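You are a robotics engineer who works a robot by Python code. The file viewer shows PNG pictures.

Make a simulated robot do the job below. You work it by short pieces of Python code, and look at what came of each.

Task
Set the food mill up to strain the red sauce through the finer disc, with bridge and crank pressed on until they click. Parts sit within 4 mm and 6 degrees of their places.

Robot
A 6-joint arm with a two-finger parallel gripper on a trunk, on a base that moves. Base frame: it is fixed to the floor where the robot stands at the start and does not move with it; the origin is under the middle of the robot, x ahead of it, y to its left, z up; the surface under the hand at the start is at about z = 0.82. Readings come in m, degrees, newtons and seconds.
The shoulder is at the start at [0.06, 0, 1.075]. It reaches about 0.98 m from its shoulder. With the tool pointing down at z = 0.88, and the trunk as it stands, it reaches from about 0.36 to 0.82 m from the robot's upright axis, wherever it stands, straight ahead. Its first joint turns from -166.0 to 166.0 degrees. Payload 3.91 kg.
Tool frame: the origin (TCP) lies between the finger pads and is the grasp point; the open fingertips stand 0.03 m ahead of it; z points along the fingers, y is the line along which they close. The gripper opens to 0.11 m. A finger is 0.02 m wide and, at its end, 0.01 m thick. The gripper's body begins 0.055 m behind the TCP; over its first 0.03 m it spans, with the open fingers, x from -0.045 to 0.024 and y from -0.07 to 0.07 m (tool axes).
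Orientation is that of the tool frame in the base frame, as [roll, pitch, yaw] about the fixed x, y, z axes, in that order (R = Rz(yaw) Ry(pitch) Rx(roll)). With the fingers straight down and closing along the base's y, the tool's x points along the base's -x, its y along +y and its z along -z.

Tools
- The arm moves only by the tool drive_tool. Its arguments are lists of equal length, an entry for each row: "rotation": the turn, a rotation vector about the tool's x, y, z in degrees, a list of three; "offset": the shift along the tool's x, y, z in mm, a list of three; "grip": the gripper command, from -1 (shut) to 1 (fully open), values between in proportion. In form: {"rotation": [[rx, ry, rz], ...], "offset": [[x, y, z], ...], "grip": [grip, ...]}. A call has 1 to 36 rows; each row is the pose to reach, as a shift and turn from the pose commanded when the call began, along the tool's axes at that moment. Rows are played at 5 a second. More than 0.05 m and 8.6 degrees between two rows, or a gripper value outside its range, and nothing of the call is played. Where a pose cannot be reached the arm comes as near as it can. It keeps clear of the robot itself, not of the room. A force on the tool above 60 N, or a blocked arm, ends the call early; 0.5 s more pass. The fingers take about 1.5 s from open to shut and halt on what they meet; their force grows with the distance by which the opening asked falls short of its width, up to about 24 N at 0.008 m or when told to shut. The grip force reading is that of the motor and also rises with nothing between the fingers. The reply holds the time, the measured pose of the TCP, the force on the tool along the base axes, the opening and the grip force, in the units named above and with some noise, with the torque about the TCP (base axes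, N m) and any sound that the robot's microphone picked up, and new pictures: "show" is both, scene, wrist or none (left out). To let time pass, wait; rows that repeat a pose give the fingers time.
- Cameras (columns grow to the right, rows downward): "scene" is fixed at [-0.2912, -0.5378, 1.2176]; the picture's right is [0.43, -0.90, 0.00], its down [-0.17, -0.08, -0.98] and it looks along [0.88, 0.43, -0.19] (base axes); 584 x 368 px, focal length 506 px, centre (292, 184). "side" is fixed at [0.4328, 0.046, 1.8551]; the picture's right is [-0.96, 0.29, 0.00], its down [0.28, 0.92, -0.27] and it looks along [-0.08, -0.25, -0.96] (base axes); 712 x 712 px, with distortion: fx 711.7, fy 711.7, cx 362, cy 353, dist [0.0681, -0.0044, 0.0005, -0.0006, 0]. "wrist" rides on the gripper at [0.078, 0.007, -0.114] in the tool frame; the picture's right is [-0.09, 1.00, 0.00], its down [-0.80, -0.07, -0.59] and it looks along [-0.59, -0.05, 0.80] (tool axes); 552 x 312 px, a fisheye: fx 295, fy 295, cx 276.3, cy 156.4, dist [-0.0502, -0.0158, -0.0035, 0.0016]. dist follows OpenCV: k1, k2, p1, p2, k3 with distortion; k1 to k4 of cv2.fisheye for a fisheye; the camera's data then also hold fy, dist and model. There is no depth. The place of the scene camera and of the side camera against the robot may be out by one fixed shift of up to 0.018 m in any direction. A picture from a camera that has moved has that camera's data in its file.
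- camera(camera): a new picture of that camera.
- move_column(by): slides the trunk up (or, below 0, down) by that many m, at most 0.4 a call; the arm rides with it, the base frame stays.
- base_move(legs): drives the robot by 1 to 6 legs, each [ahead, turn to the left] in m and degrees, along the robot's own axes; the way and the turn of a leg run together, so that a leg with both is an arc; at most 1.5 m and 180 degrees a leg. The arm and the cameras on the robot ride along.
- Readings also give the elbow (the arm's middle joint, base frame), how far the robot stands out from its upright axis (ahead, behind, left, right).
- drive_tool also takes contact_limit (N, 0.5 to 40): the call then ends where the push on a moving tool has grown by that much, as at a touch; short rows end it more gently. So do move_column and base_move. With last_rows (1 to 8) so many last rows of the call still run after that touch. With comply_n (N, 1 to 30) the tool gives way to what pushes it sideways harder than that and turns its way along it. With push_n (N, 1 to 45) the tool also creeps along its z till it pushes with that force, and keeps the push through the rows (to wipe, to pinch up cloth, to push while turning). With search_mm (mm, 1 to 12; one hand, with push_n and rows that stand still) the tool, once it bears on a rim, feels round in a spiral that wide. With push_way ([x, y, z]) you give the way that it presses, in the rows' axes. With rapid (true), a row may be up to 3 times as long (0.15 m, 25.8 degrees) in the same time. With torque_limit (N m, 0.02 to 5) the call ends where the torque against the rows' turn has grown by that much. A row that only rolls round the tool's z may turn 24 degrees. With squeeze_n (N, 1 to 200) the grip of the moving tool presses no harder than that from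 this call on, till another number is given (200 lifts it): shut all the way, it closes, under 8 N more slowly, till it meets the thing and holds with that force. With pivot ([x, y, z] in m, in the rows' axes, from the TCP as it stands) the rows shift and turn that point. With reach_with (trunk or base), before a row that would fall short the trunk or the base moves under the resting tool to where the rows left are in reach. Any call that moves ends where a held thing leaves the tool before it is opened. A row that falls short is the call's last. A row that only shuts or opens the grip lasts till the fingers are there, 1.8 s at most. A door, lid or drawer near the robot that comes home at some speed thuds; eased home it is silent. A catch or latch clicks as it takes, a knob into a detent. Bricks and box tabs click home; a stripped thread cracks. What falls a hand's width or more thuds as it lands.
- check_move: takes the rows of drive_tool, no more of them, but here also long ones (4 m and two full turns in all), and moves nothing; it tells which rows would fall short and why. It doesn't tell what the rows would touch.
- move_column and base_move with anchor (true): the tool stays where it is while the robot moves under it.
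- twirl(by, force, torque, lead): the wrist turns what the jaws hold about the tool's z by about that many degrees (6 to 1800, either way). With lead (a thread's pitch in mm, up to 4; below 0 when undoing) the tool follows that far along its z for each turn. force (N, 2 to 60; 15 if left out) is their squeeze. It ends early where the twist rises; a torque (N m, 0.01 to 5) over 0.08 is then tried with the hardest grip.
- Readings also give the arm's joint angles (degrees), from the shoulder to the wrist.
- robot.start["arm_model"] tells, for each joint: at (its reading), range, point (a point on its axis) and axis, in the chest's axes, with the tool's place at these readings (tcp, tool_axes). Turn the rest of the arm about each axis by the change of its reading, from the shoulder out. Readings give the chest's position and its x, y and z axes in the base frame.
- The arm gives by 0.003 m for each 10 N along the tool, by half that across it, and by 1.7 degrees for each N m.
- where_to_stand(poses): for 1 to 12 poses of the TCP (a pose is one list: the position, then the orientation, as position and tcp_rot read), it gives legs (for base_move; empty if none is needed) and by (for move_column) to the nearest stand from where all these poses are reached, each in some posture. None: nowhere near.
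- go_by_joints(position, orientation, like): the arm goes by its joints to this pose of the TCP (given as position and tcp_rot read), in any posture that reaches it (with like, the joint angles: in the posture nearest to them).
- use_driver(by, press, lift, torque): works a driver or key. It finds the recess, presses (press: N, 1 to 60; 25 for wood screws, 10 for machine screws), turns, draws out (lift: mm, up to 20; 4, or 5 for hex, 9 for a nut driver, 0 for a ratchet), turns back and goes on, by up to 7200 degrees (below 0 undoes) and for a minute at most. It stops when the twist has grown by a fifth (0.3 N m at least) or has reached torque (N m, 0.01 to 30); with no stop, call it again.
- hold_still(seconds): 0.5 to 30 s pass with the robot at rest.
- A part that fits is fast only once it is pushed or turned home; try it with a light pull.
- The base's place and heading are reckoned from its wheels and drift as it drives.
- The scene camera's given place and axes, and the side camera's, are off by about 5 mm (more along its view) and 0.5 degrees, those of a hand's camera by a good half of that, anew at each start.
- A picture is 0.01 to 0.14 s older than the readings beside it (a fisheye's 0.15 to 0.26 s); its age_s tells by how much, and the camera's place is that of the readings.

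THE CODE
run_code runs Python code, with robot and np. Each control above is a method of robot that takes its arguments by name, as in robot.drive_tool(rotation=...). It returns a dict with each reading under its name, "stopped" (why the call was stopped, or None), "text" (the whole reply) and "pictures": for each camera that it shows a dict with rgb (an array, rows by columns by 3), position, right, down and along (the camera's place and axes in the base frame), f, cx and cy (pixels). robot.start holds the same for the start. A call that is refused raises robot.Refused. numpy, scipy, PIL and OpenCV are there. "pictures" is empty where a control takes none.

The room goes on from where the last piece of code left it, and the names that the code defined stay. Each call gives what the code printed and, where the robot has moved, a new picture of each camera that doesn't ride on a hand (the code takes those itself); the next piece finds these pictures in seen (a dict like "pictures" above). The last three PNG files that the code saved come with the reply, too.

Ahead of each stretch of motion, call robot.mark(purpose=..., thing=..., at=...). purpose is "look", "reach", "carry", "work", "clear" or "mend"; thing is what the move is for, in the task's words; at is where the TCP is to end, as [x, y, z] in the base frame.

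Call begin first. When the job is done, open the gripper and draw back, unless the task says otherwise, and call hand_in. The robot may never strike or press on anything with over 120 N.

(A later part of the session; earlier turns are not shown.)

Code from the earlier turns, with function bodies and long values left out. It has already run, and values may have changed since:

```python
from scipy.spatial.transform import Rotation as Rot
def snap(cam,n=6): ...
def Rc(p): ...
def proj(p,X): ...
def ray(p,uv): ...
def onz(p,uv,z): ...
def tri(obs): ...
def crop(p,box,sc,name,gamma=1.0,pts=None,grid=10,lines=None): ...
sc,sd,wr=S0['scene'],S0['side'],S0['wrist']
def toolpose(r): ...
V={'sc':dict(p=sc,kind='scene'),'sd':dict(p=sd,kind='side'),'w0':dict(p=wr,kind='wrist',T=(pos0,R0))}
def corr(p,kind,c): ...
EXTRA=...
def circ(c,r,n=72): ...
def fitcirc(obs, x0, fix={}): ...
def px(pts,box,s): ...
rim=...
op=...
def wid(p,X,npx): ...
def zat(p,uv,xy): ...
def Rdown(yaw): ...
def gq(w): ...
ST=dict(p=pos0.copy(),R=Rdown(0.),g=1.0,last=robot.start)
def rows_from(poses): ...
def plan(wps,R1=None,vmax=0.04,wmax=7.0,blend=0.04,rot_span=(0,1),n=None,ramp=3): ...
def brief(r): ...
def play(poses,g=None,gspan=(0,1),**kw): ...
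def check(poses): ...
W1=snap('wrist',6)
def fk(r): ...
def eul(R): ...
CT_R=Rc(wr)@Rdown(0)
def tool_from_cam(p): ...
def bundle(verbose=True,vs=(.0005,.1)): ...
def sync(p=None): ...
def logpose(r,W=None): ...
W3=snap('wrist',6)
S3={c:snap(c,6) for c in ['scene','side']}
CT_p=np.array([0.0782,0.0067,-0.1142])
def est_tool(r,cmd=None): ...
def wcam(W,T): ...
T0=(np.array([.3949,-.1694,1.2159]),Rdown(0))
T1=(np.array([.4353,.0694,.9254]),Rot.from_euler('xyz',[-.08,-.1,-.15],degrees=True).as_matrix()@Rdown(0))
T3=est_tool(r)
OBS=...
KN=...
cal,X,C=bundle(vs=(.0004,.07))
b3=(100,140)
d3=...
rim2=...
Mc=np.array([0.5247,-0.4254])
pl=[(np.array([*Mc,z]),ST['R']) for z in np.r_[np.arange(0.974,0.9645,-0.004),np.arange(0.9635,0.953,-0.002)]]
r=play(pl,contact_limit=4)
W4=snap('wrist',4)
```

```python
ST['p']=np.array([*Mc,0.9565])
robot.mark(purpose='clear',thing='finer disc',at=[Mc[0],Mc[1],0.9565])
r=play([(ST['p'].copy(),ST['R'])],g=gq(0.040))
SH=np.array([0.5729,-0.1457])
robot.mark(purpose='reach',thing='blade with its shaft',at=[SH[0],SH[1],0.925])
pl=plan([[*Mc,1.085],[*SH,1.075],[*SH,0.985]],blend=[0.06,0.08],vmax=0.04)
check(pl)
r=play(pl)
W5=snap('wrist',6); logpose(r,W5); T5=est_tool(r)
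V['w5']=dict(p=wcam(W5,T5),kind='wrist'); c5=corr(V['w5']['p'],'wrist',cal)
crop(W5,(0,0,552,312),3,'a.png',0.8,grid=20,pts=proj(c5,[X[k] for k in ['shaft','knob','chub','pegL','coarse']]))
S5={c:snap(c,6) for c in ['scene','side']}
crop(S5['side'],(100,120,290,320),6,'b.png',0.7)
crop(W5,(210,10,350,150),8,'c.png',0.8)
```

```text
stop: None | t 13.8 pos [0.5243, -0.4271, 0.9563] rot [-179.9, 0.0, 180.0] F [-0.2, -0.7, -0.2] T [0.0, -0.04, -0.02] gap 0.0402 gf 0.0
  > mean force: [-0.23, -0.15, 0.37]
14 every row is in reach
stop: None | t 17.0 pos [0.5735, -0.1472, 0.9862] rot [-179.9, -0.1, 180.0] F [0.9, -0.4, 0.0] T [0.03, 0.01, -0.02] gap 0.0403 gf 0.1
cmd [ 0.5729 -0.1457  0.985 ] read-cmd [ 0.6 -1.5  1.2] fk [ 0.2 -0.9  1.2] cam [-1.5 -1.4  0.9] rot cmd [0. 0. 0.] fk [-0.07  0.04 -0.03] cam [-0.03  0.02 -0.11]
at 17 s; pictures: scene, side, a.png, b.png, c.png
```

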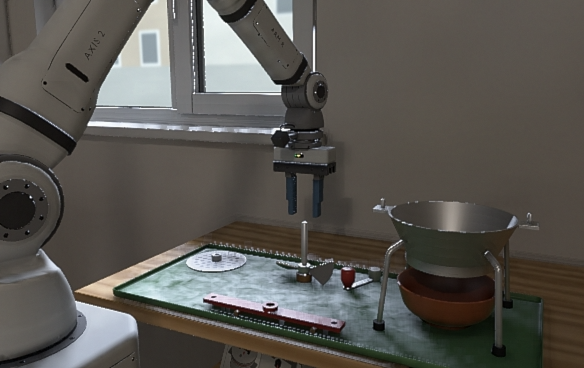

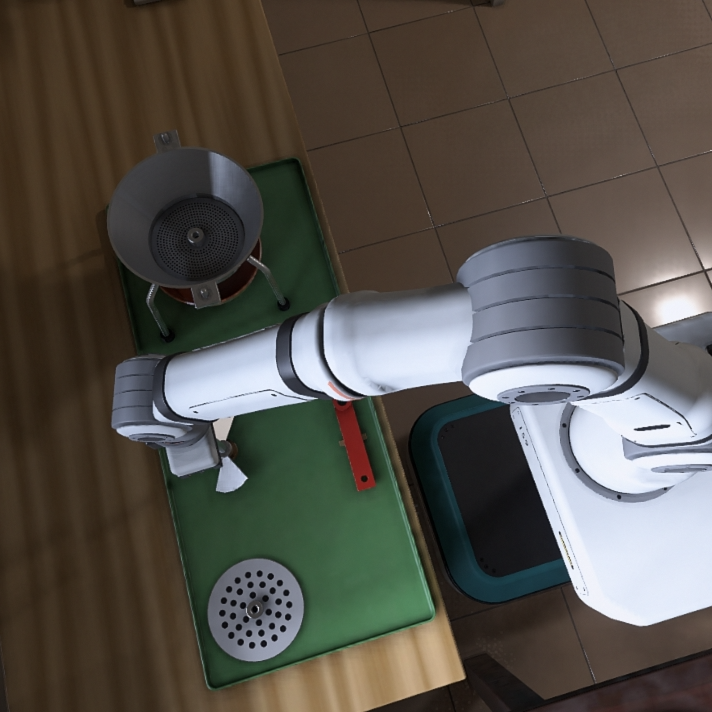

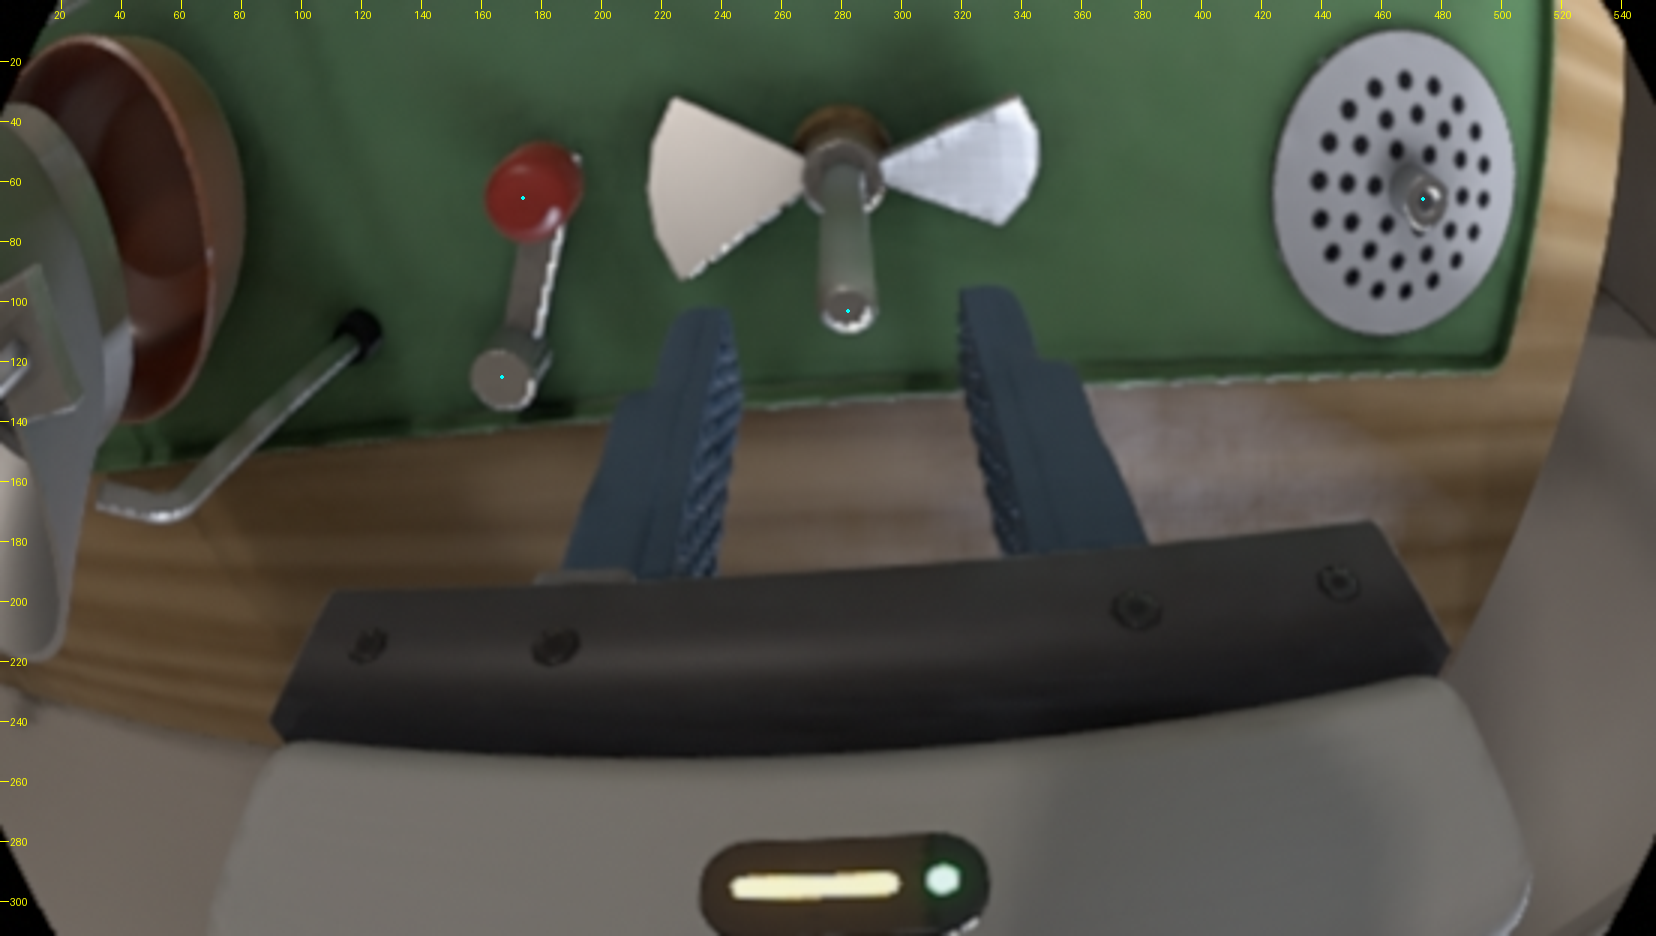

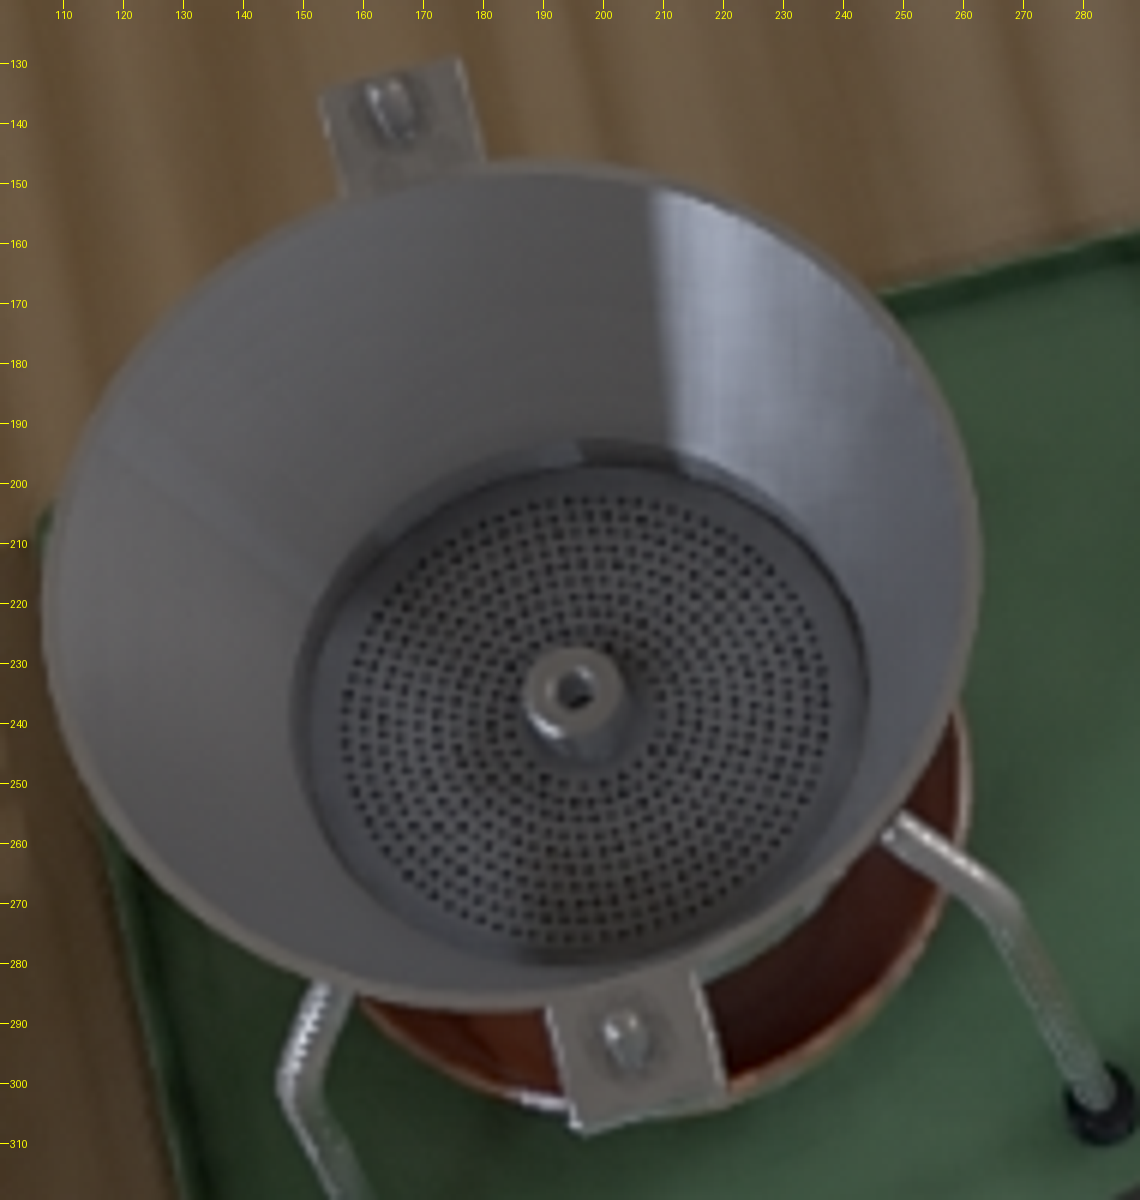

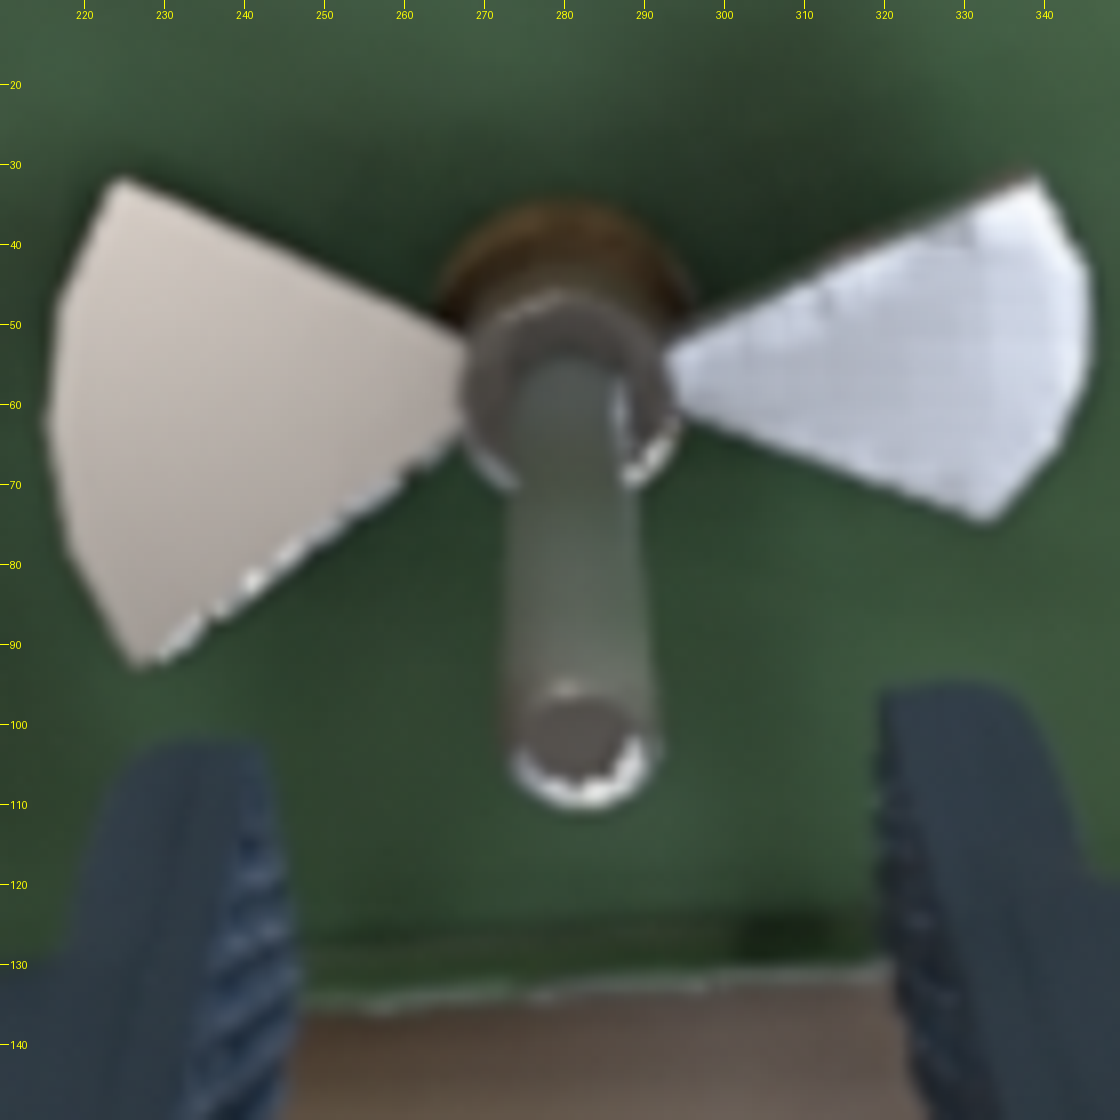

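```python
OBS+=[('shaft','w5',(281.8,102.4),.5),('chub','w5',(166.8,125.3),.5),('coarse','w5',(474.2,66.2),.6),('f3','w5',(118.8,111.3),.8),
('bhub','w5',(280.6,59),.6),('bhub','sc',(303.6,264.3),.5),('bhub','sd',(221.8,448),.6)]
cal,X,C=bundle(vs=(.0004,.07))
print('hub in mill',onz(C['sd'],(195.1,234.2),X['fine'][2]+.1), 'T5',T5[0])
```

```text
kn sc [ 0.8 -0.6]
kn sc [-1.4  0.2]
cost 16.6 c [-0.3 -0.2 -1.1 -0.2  0.4  0.4  0.9 -0.  -0.3  0.1 -0.4  0.1 -0.6 -0.2
  0.7 -1.4  0.5 -0.   0.1  0.2  0.3  1. ]
bL [ 0.3957 -0.0521  0.8378] [0.7 0.6 0.9]
bR [ 0.3945 -0.2788  0.8379] [0.9 0.7 0.9]
bhub [ 0.5729 -0.1465  0.8529] [0.9 0.6 1.4]
bmid [ 0.3951 -0.1654  0.8457] [0.7 0.6 1. ]
chub [ 0.633  -0.272   0.8444] [1.  0.7 1.3]
coarse [0.5829 0.0686 0.8384] [0.9 0.8 1.1]
f1 [ 0.4375 -0.3379  0.827 ] [1.2 0.9 1.3]
f2 [ 0.4368 -0.5156  0.8269] [2.  1.1 1.4]
f3 [ 0.6149 -0.3392  0.8266] [1.2 1.2 1.5]
fine [0.4343 0.0692 0.8383] [0.7 0.5 1.1]
hub3 [ 0.5251 -0.4272  1.0326] [0.8 0.3 1. ]
knob [ 0.5634 -0.2392  0.8634] [1.  0.8 1.3]
pegL [ 0.5264 -0.3127  1.0131] [0.7 0.6 0.8]
pegR [ 0.5249 -0.5388  1.0132] [0.9 0.8 0.8]
shaft [ 0.5726 -0.1465  0.9417] [0.7 0.4 1.1]
hub in mill [[ 0.52632835 -0.42844011  0.93832959]] T5 [ 0.57299362 -0.14650152  0.98560942]
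at 17 s; pictures: none, as the robot has not moved
```

```python
robot.mark(purpose='reach',thing='blade with its shaft',at=[0.5727,-0.1458,0.922])
pl=plan([[0.5727,-0.1458,0.922]],vmax=0.022)
gs=list(np.linspace(ST['g'],gq(0.026),len(pl)))+[-1]
r=play(pl+[pl[-1]],g=gs)
W6=snap('wrist',4); logpose(r,W6); T6=est_tool(r)
crop(W6,(170,10,400,210),5,'a.png',0.8,grid=20)
crop(snap('scene',4),(270,200,350,300),10,'b.png',0.7)
```

```text
stop: None | t 19.3 pos [0.5734, -0.1476, 0.9226] rot [-179.9, -0.2, 180.0] F [0.1, -0.5, -0.9] T [0.01, 0.02, -0.01] gap 0.0115 gf 24.5
cmd [ 0.5727 -0.1458  0.922 ] read-cmd [ 0.7 -1.8  0.6] fk [-0. -1. -0.] cam [-0.4 -1.2  0.3] rot cmd [0. 0. 0.] fk [-0.07  0.24  0.05] cam [-0.03  0.2  -0.03]
at 19 s; pictures: scene, side, a.png, b.png
```

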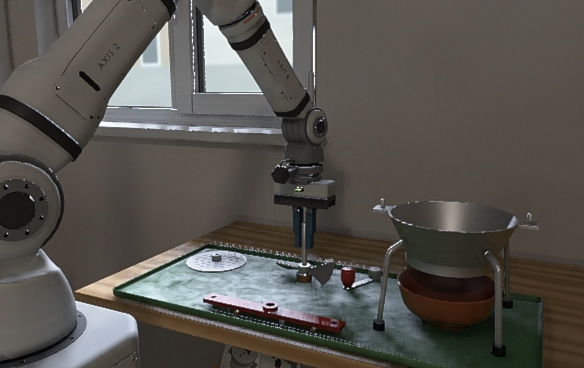

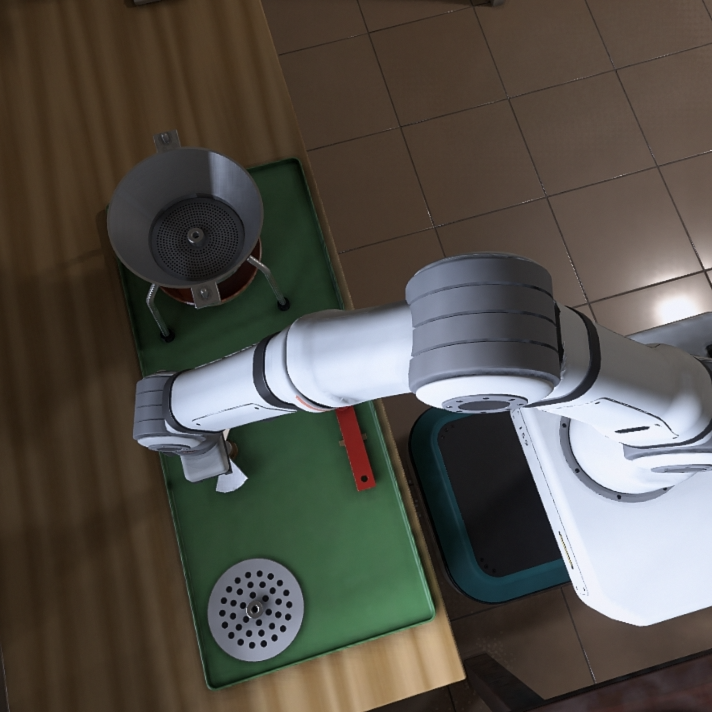

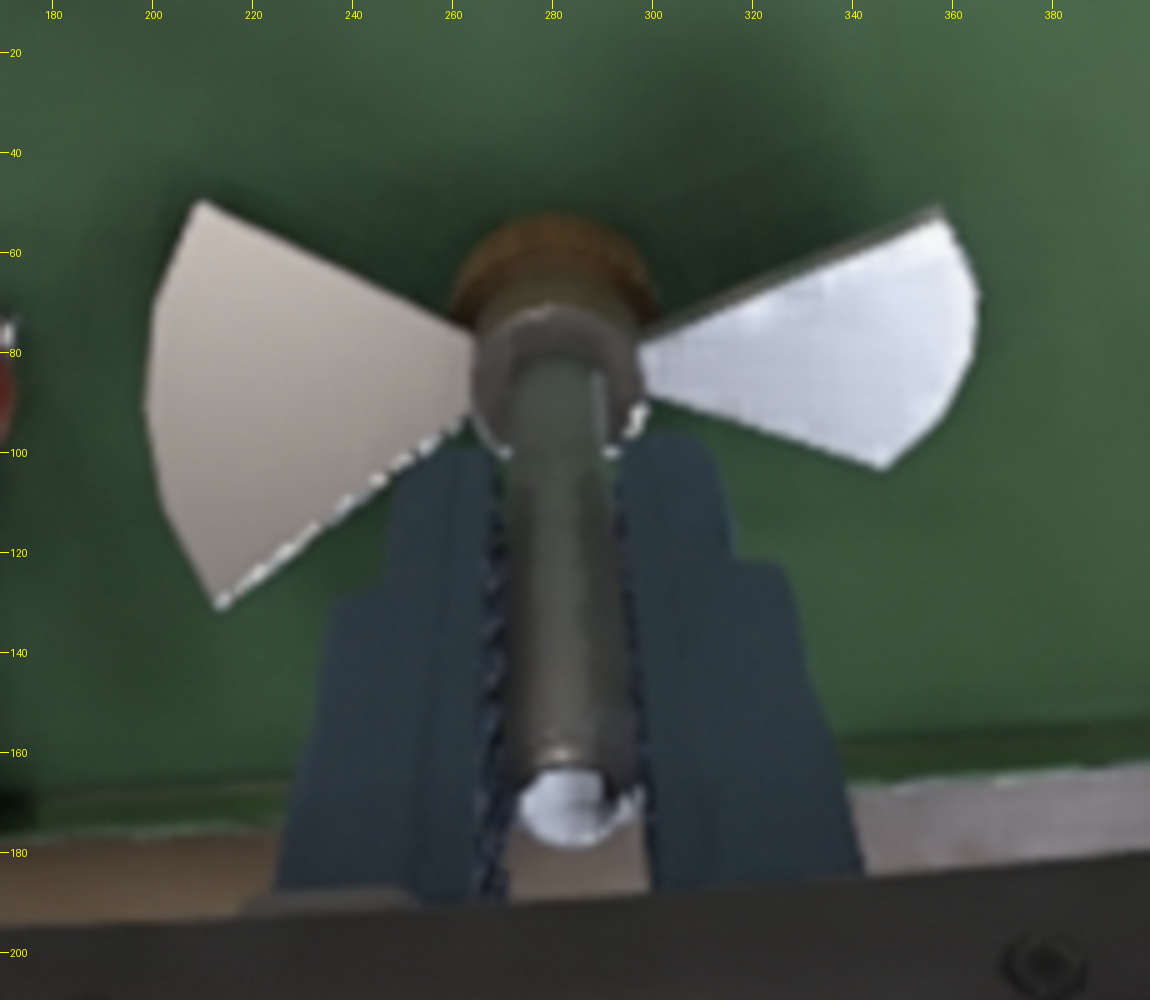

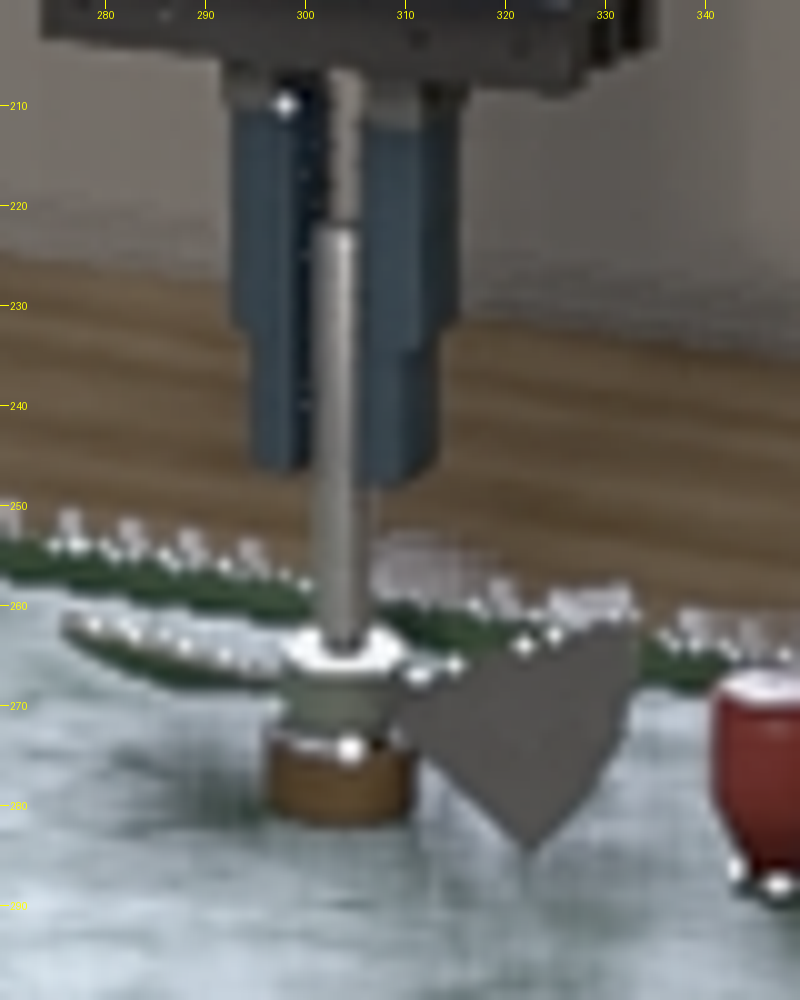

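```python
robot.mark(purpose='carry',thing='blade with its shaft',at=[Mc[0],Mc[1],1.024])
pl=plan([[0.5727,-0.1458,1.14],[*Mc,1.14],[*Mc,1.105]],blend=[0.11,0.035],vmax=0.04,ramp=4)
print(np.array([p for p,R in pl]).round(3)); check(pl)
r=play(pl)
W7=snap('wrist',6); logpose(r,W7); T7=est_tool(r)
S7={c:snap(c,6) for c in ['scene','side']}
V['w7']=dict(p=wcam(W7,T7),kind='wrist'); c7=corr(V['w7']['p'],'wrist',cal)
crop(W7,(130,0,450,200),5,'a.png',0.7,grid=20,pts=proj(c7,[X['pegL'],X['pegR'],[.5255,-.4262,.938]]))
crop(S7['scene'],(400,125,510,235),10,'b.png',0.7)
crop(S7['side'],(120,140,260,290),8,'c.png',0.7)
```

```text
[[ 0.573 -0.146  0.929]
 [ 0.573 -0.146  0.945]
 [ 0.573 -0.146  0.972]
 [ 0.573 -0.146  1.008]
 [ 0.573 -0.146  1.046]
 [ 0.571 -0.155  1.084]
 [ 0.567 -0.177  1.116]
 [ 0.562 -0.21   1.134]
 [ 0.555 -0.248  1.14 ]
 [ 0.549 -0.286  1.14 ]
 [ 0.542 -0.324  1.14 ]
 [ 0.535 -0.363  1.14 ]
 [ 0.529 -0.398  1.14 ]
 [ 0.526 -0.42   1.127]
 [ 0.525 -0.425  1.112]
 [ 0.525 -0.425  1.105]]
16 every row is in reach
stop: None | t 23.0 pos [0.5241, -0.4259, 1.1047] rot [-179.9, -0.2, 180.0] F [0.1, 0.0, -1.5] T [0.01, 0.0, 0.01] gap 0.0114 gf 23.9
cmd [ 0.5247 -0.4254  1.105 ] read-cmd [-0.6 -0.5 -0.3] fk [-0.7 -0.7 -0.9] cam [-1.8 -0.7 -0.8] rot cmd [0. 0. 0.] fk [-0.07  0.22 -0.04] cam [-0.    0.13 -0.14]
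at 23 s; pictures: scene, side, a.png, b.png, c.png
```

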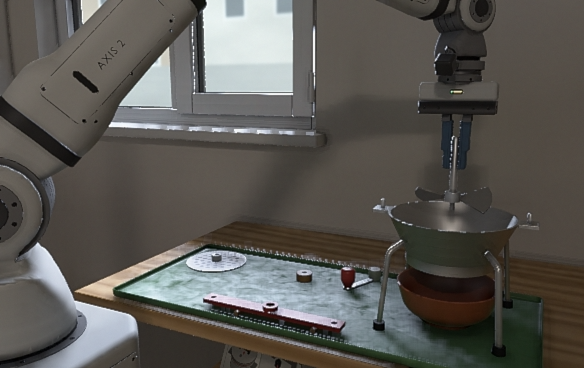

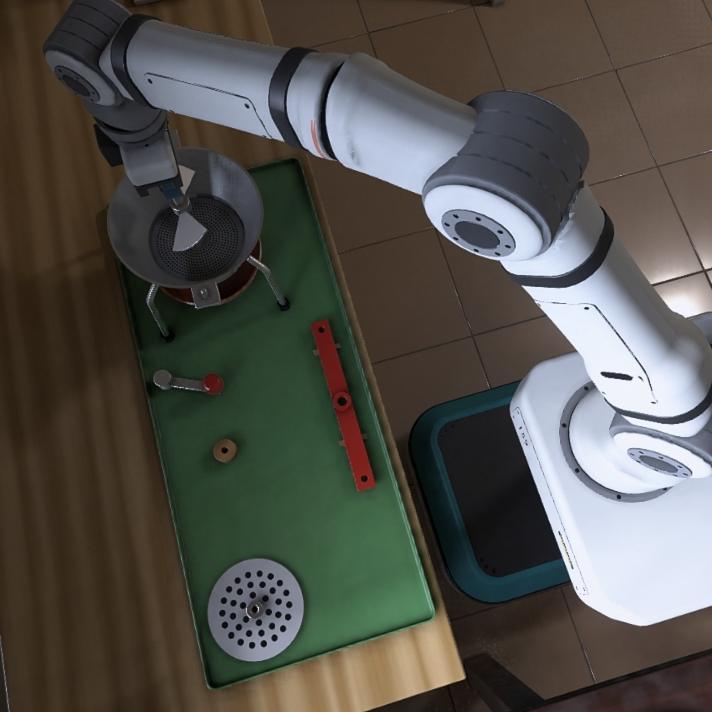

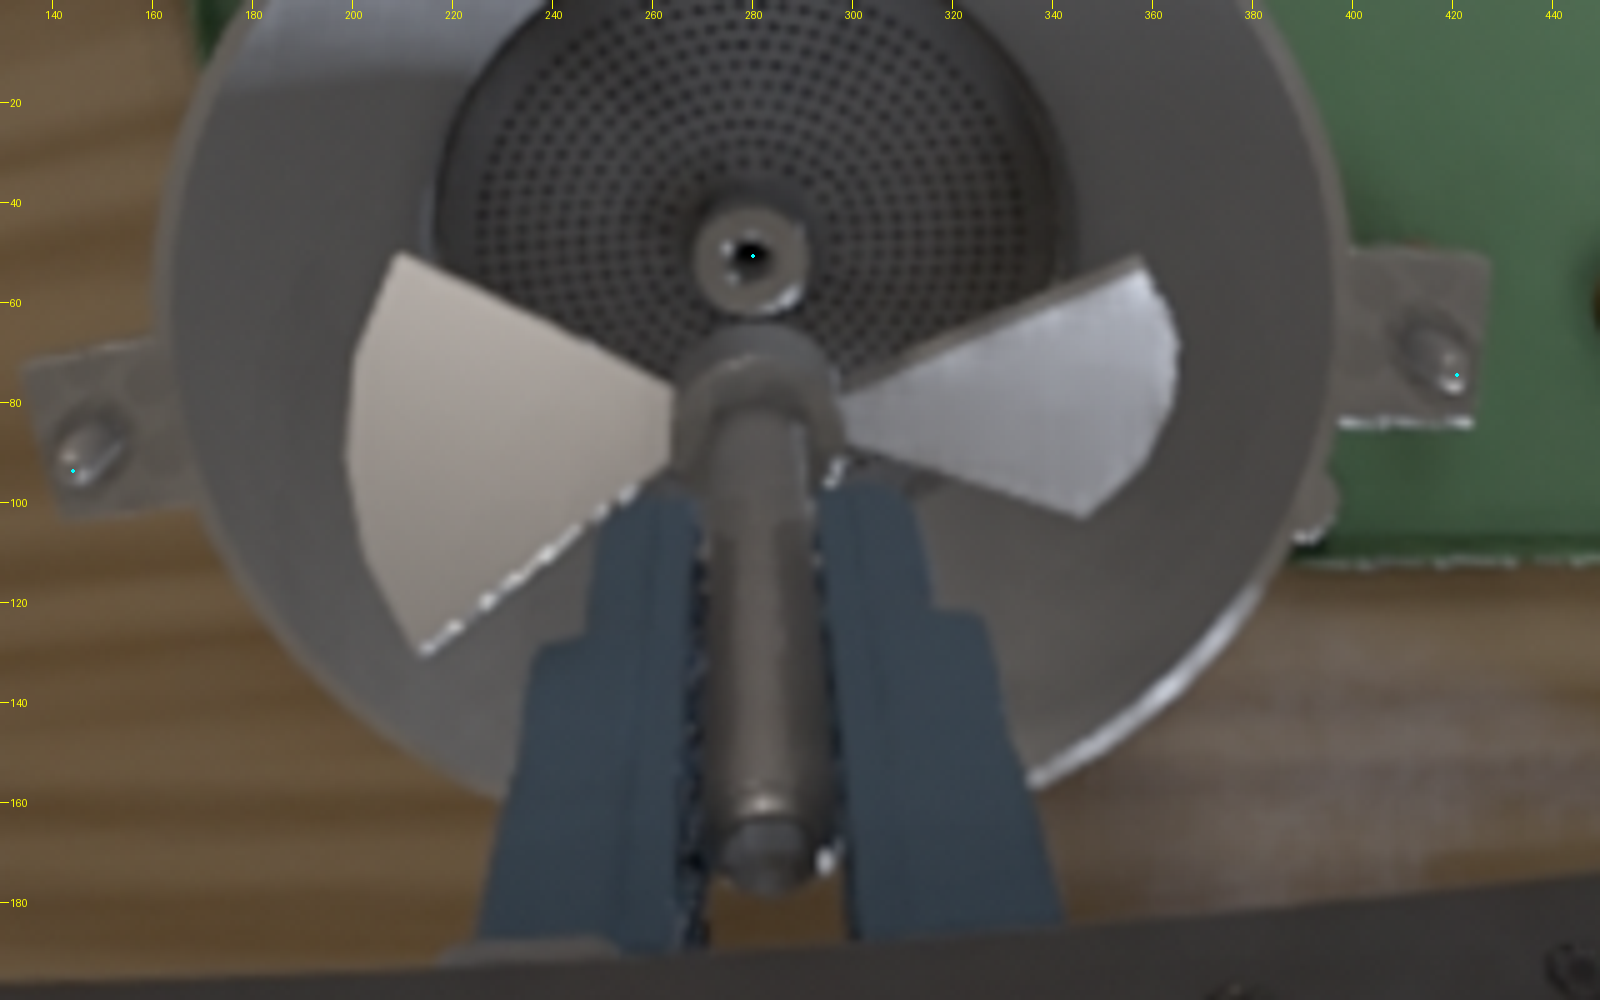

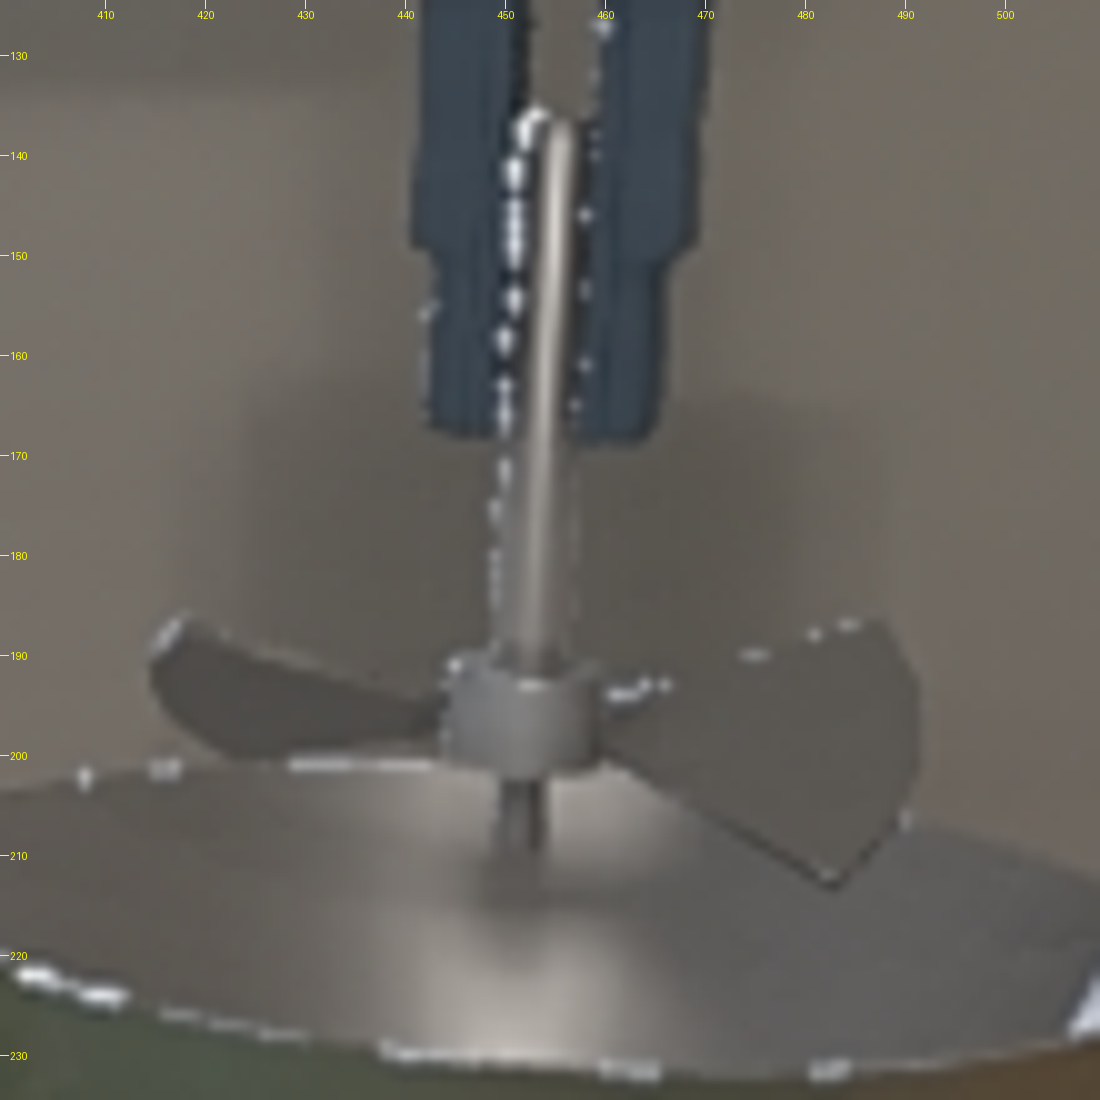

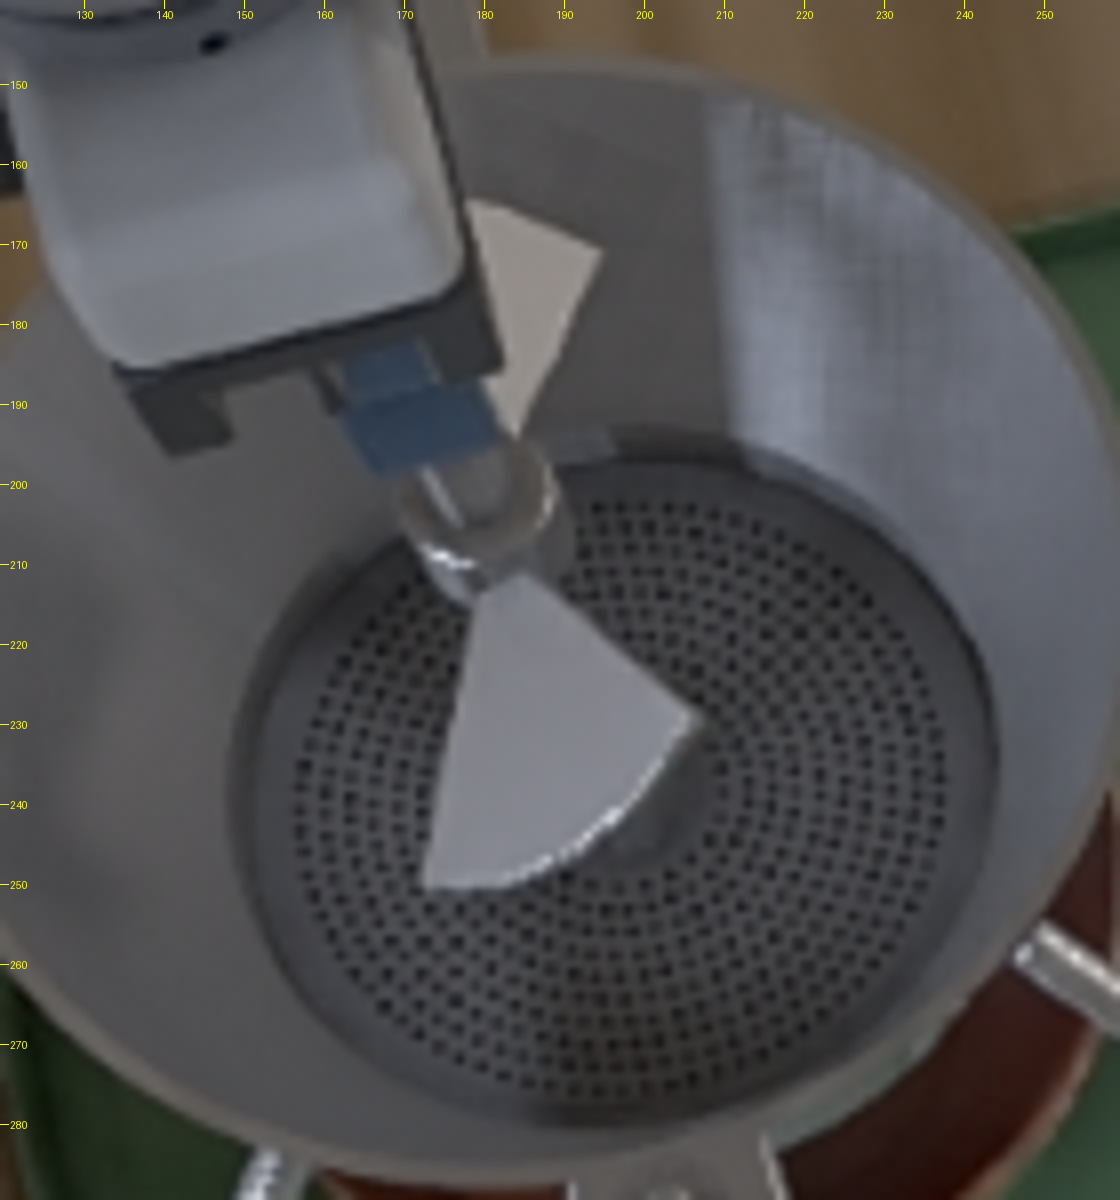

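```python
OBS+=[('dhub','w7',(279.6,51.6),.4),('dhub','sd',(195.1,234.3),.5),('pegL','w7',(420.8,74.6),.7),('pegR','w7',(144,93.6),.7),
('bhub7','w7',(280.9,85.4),.5),('bhub7','sc',(452.2,191.3),.5),('bhub7','sd',(179.3,201.8),.6),('shaft7','w7',(283.2,170.4),.7),('shaft7','sc',(455,135.8),.6)]
EXTRA+=[lambda X:(X['dhub'][2]-X['fine'][2]-.0997)/.0007, lambda X:(X['bhub7'][2]-X['bhub'][2]-.1825)/.0005, lambda X:(X['shaft7'][2]-X['shaft'][2]-.1825)/.0005]
cal,X,C=bundle(vs=(.0004,.07))
print('pin tip',zat(C['sc'],(451.4,209.8),X['bhub7']),'hub bottom',zat(C['sc'],(451.8,200.6),X['bhub7']),T7[0])
```

```text
kn sc [ 0.8 -0.5]
kn sc [-1.4  0.1]
cost 19.5 c [-0.4 -0.2 -1.1 -0.2  0.4  0.5  0.9 -0.  -0.3  0.1 -0.4  0.1 -0.5 -0.1
  0.7 -1.4  0.5  0.   0.   0.3  0.3  1. ]
bL [ 0.3957 -0.052   0.8378] [0.7 0.6 0.8]
bR [ 0.3944 -0.2787  0.8379] [0.8 0.7 0.9]
bhub [ 0.5729 -0.1465  0.8527] [0.8 0.6 0.9]
bhub7 [ 0.5235 -0.4263  1.0352] [0.7 0.5 0.9]
bmid [ 0.3951 -0.1653  0.8457] [0.7 0.6 1. ]
chub [ 0.6329 -0.2719  0.8443] [0.9 0.7 1.3]
coarse [0.5828 0.0685 0.8388] [0.9 0.8 1. ]
dhub [ 0.5263 -0.427   0.9388] [0.8 0.6 1.1]
f1 [ 0.4374 -0.3378  0.8268] [1.2 0.9 1.3]
f2 [ 0.4367 -0.5156  0.8268] [2.  1.1 1.4]
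f3 [ 0.6148 -0.3391  0.8265] [1.2 1.2 1.5]
fine [0.4341 0.0692 0.8388] [0.7 0.5 1. ]
hub3 [ 0.5251 -0.4272  1.0325] [0.8 0.3 1. ]
knob [ 0.5633 -0.2391  0.8634] [1.  0.7 1.3]
pegL [ 0.5263 -0.3128  1.013 ] [0.7 0.5 0.8]
pegR [ 0.5248 -0.5388  1.0131] [0.7 0.7 0.8]
shaft [ 0.5726 -0.1464  0.9415] [0.6 0.4 0.9]
shaft7 [ 0.5245 -0.4262  1.1239] [0.9 0.5 0.9]
pin tip [ 0.5236 -0.4271  1.0054] hub bottom [ 0.5235 -0.4268  1.0204] [ 0.52436104 -0.42608492  1.10452863]
at 23 s; pictures: none, as the robot has not moved
```

```python
Bc=np.array([0.5271,-0.4258])
robot.mark(purpose='carry',thing='blade with its shaft',at=[Bc[0],Bc[1],1.0235])
r=play(plan([[*Bc,1.044]],vmax=0.02))
pl=[(np.array([*Bc,z]),ST['R']) for z in np.arange(1.0415,1.0185,-0.0025)]
r=play(pl,contact_limit=4)
if r['stopped']: ST['p'][:2]=Bc
W8=snap('wrist',4); logpose(r,W8)
crop(W8,(130,0,450,200),5,'a.png',0.7,grid=20)
crop(snap('side',4),(120,140,260,290),8,'c.png',0.7)
```

```text
stop: None | t 24.6 pos [0.5264, -0.4276, 1.0437] rot [-179.9, -0.2, 180.0] F [-0.2, -0.1, -1.5] T [0.03, 0.03, 0.01] gap 0.0114 gf 23.7
stop: stopped in row 10: the force on the tool changed by as much as was asked; the commanded pose now lies on the row's line, as far along as the tool got | t 27.2 pos [0.5268, -0.4264, 1.0232] rot [-179.9, -0.2, 180.0] F [0.4, -0.1, 1.0] T [-0.02, -0.01, 0.04] gap 0.0114 gf 23.4
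  > stopped in row 10: the force on the tool changed by as much as was asked; the commanded pose now lies on the row's line, as far along as the tool got
cmd [ 0.5271 -0.4258  1.0232] read-cmd [-0.3 -0.6  0. ] fk [-0.5 -1.3  0.5] cam [-1.3 -1.4  0.3] rot cmd [0. 0. 0.] fk [-0.07  0.2  -0.11] cam [0.   0.12 0.  ]
at 27 s; pictures: scene, side, a.png, c.png
```

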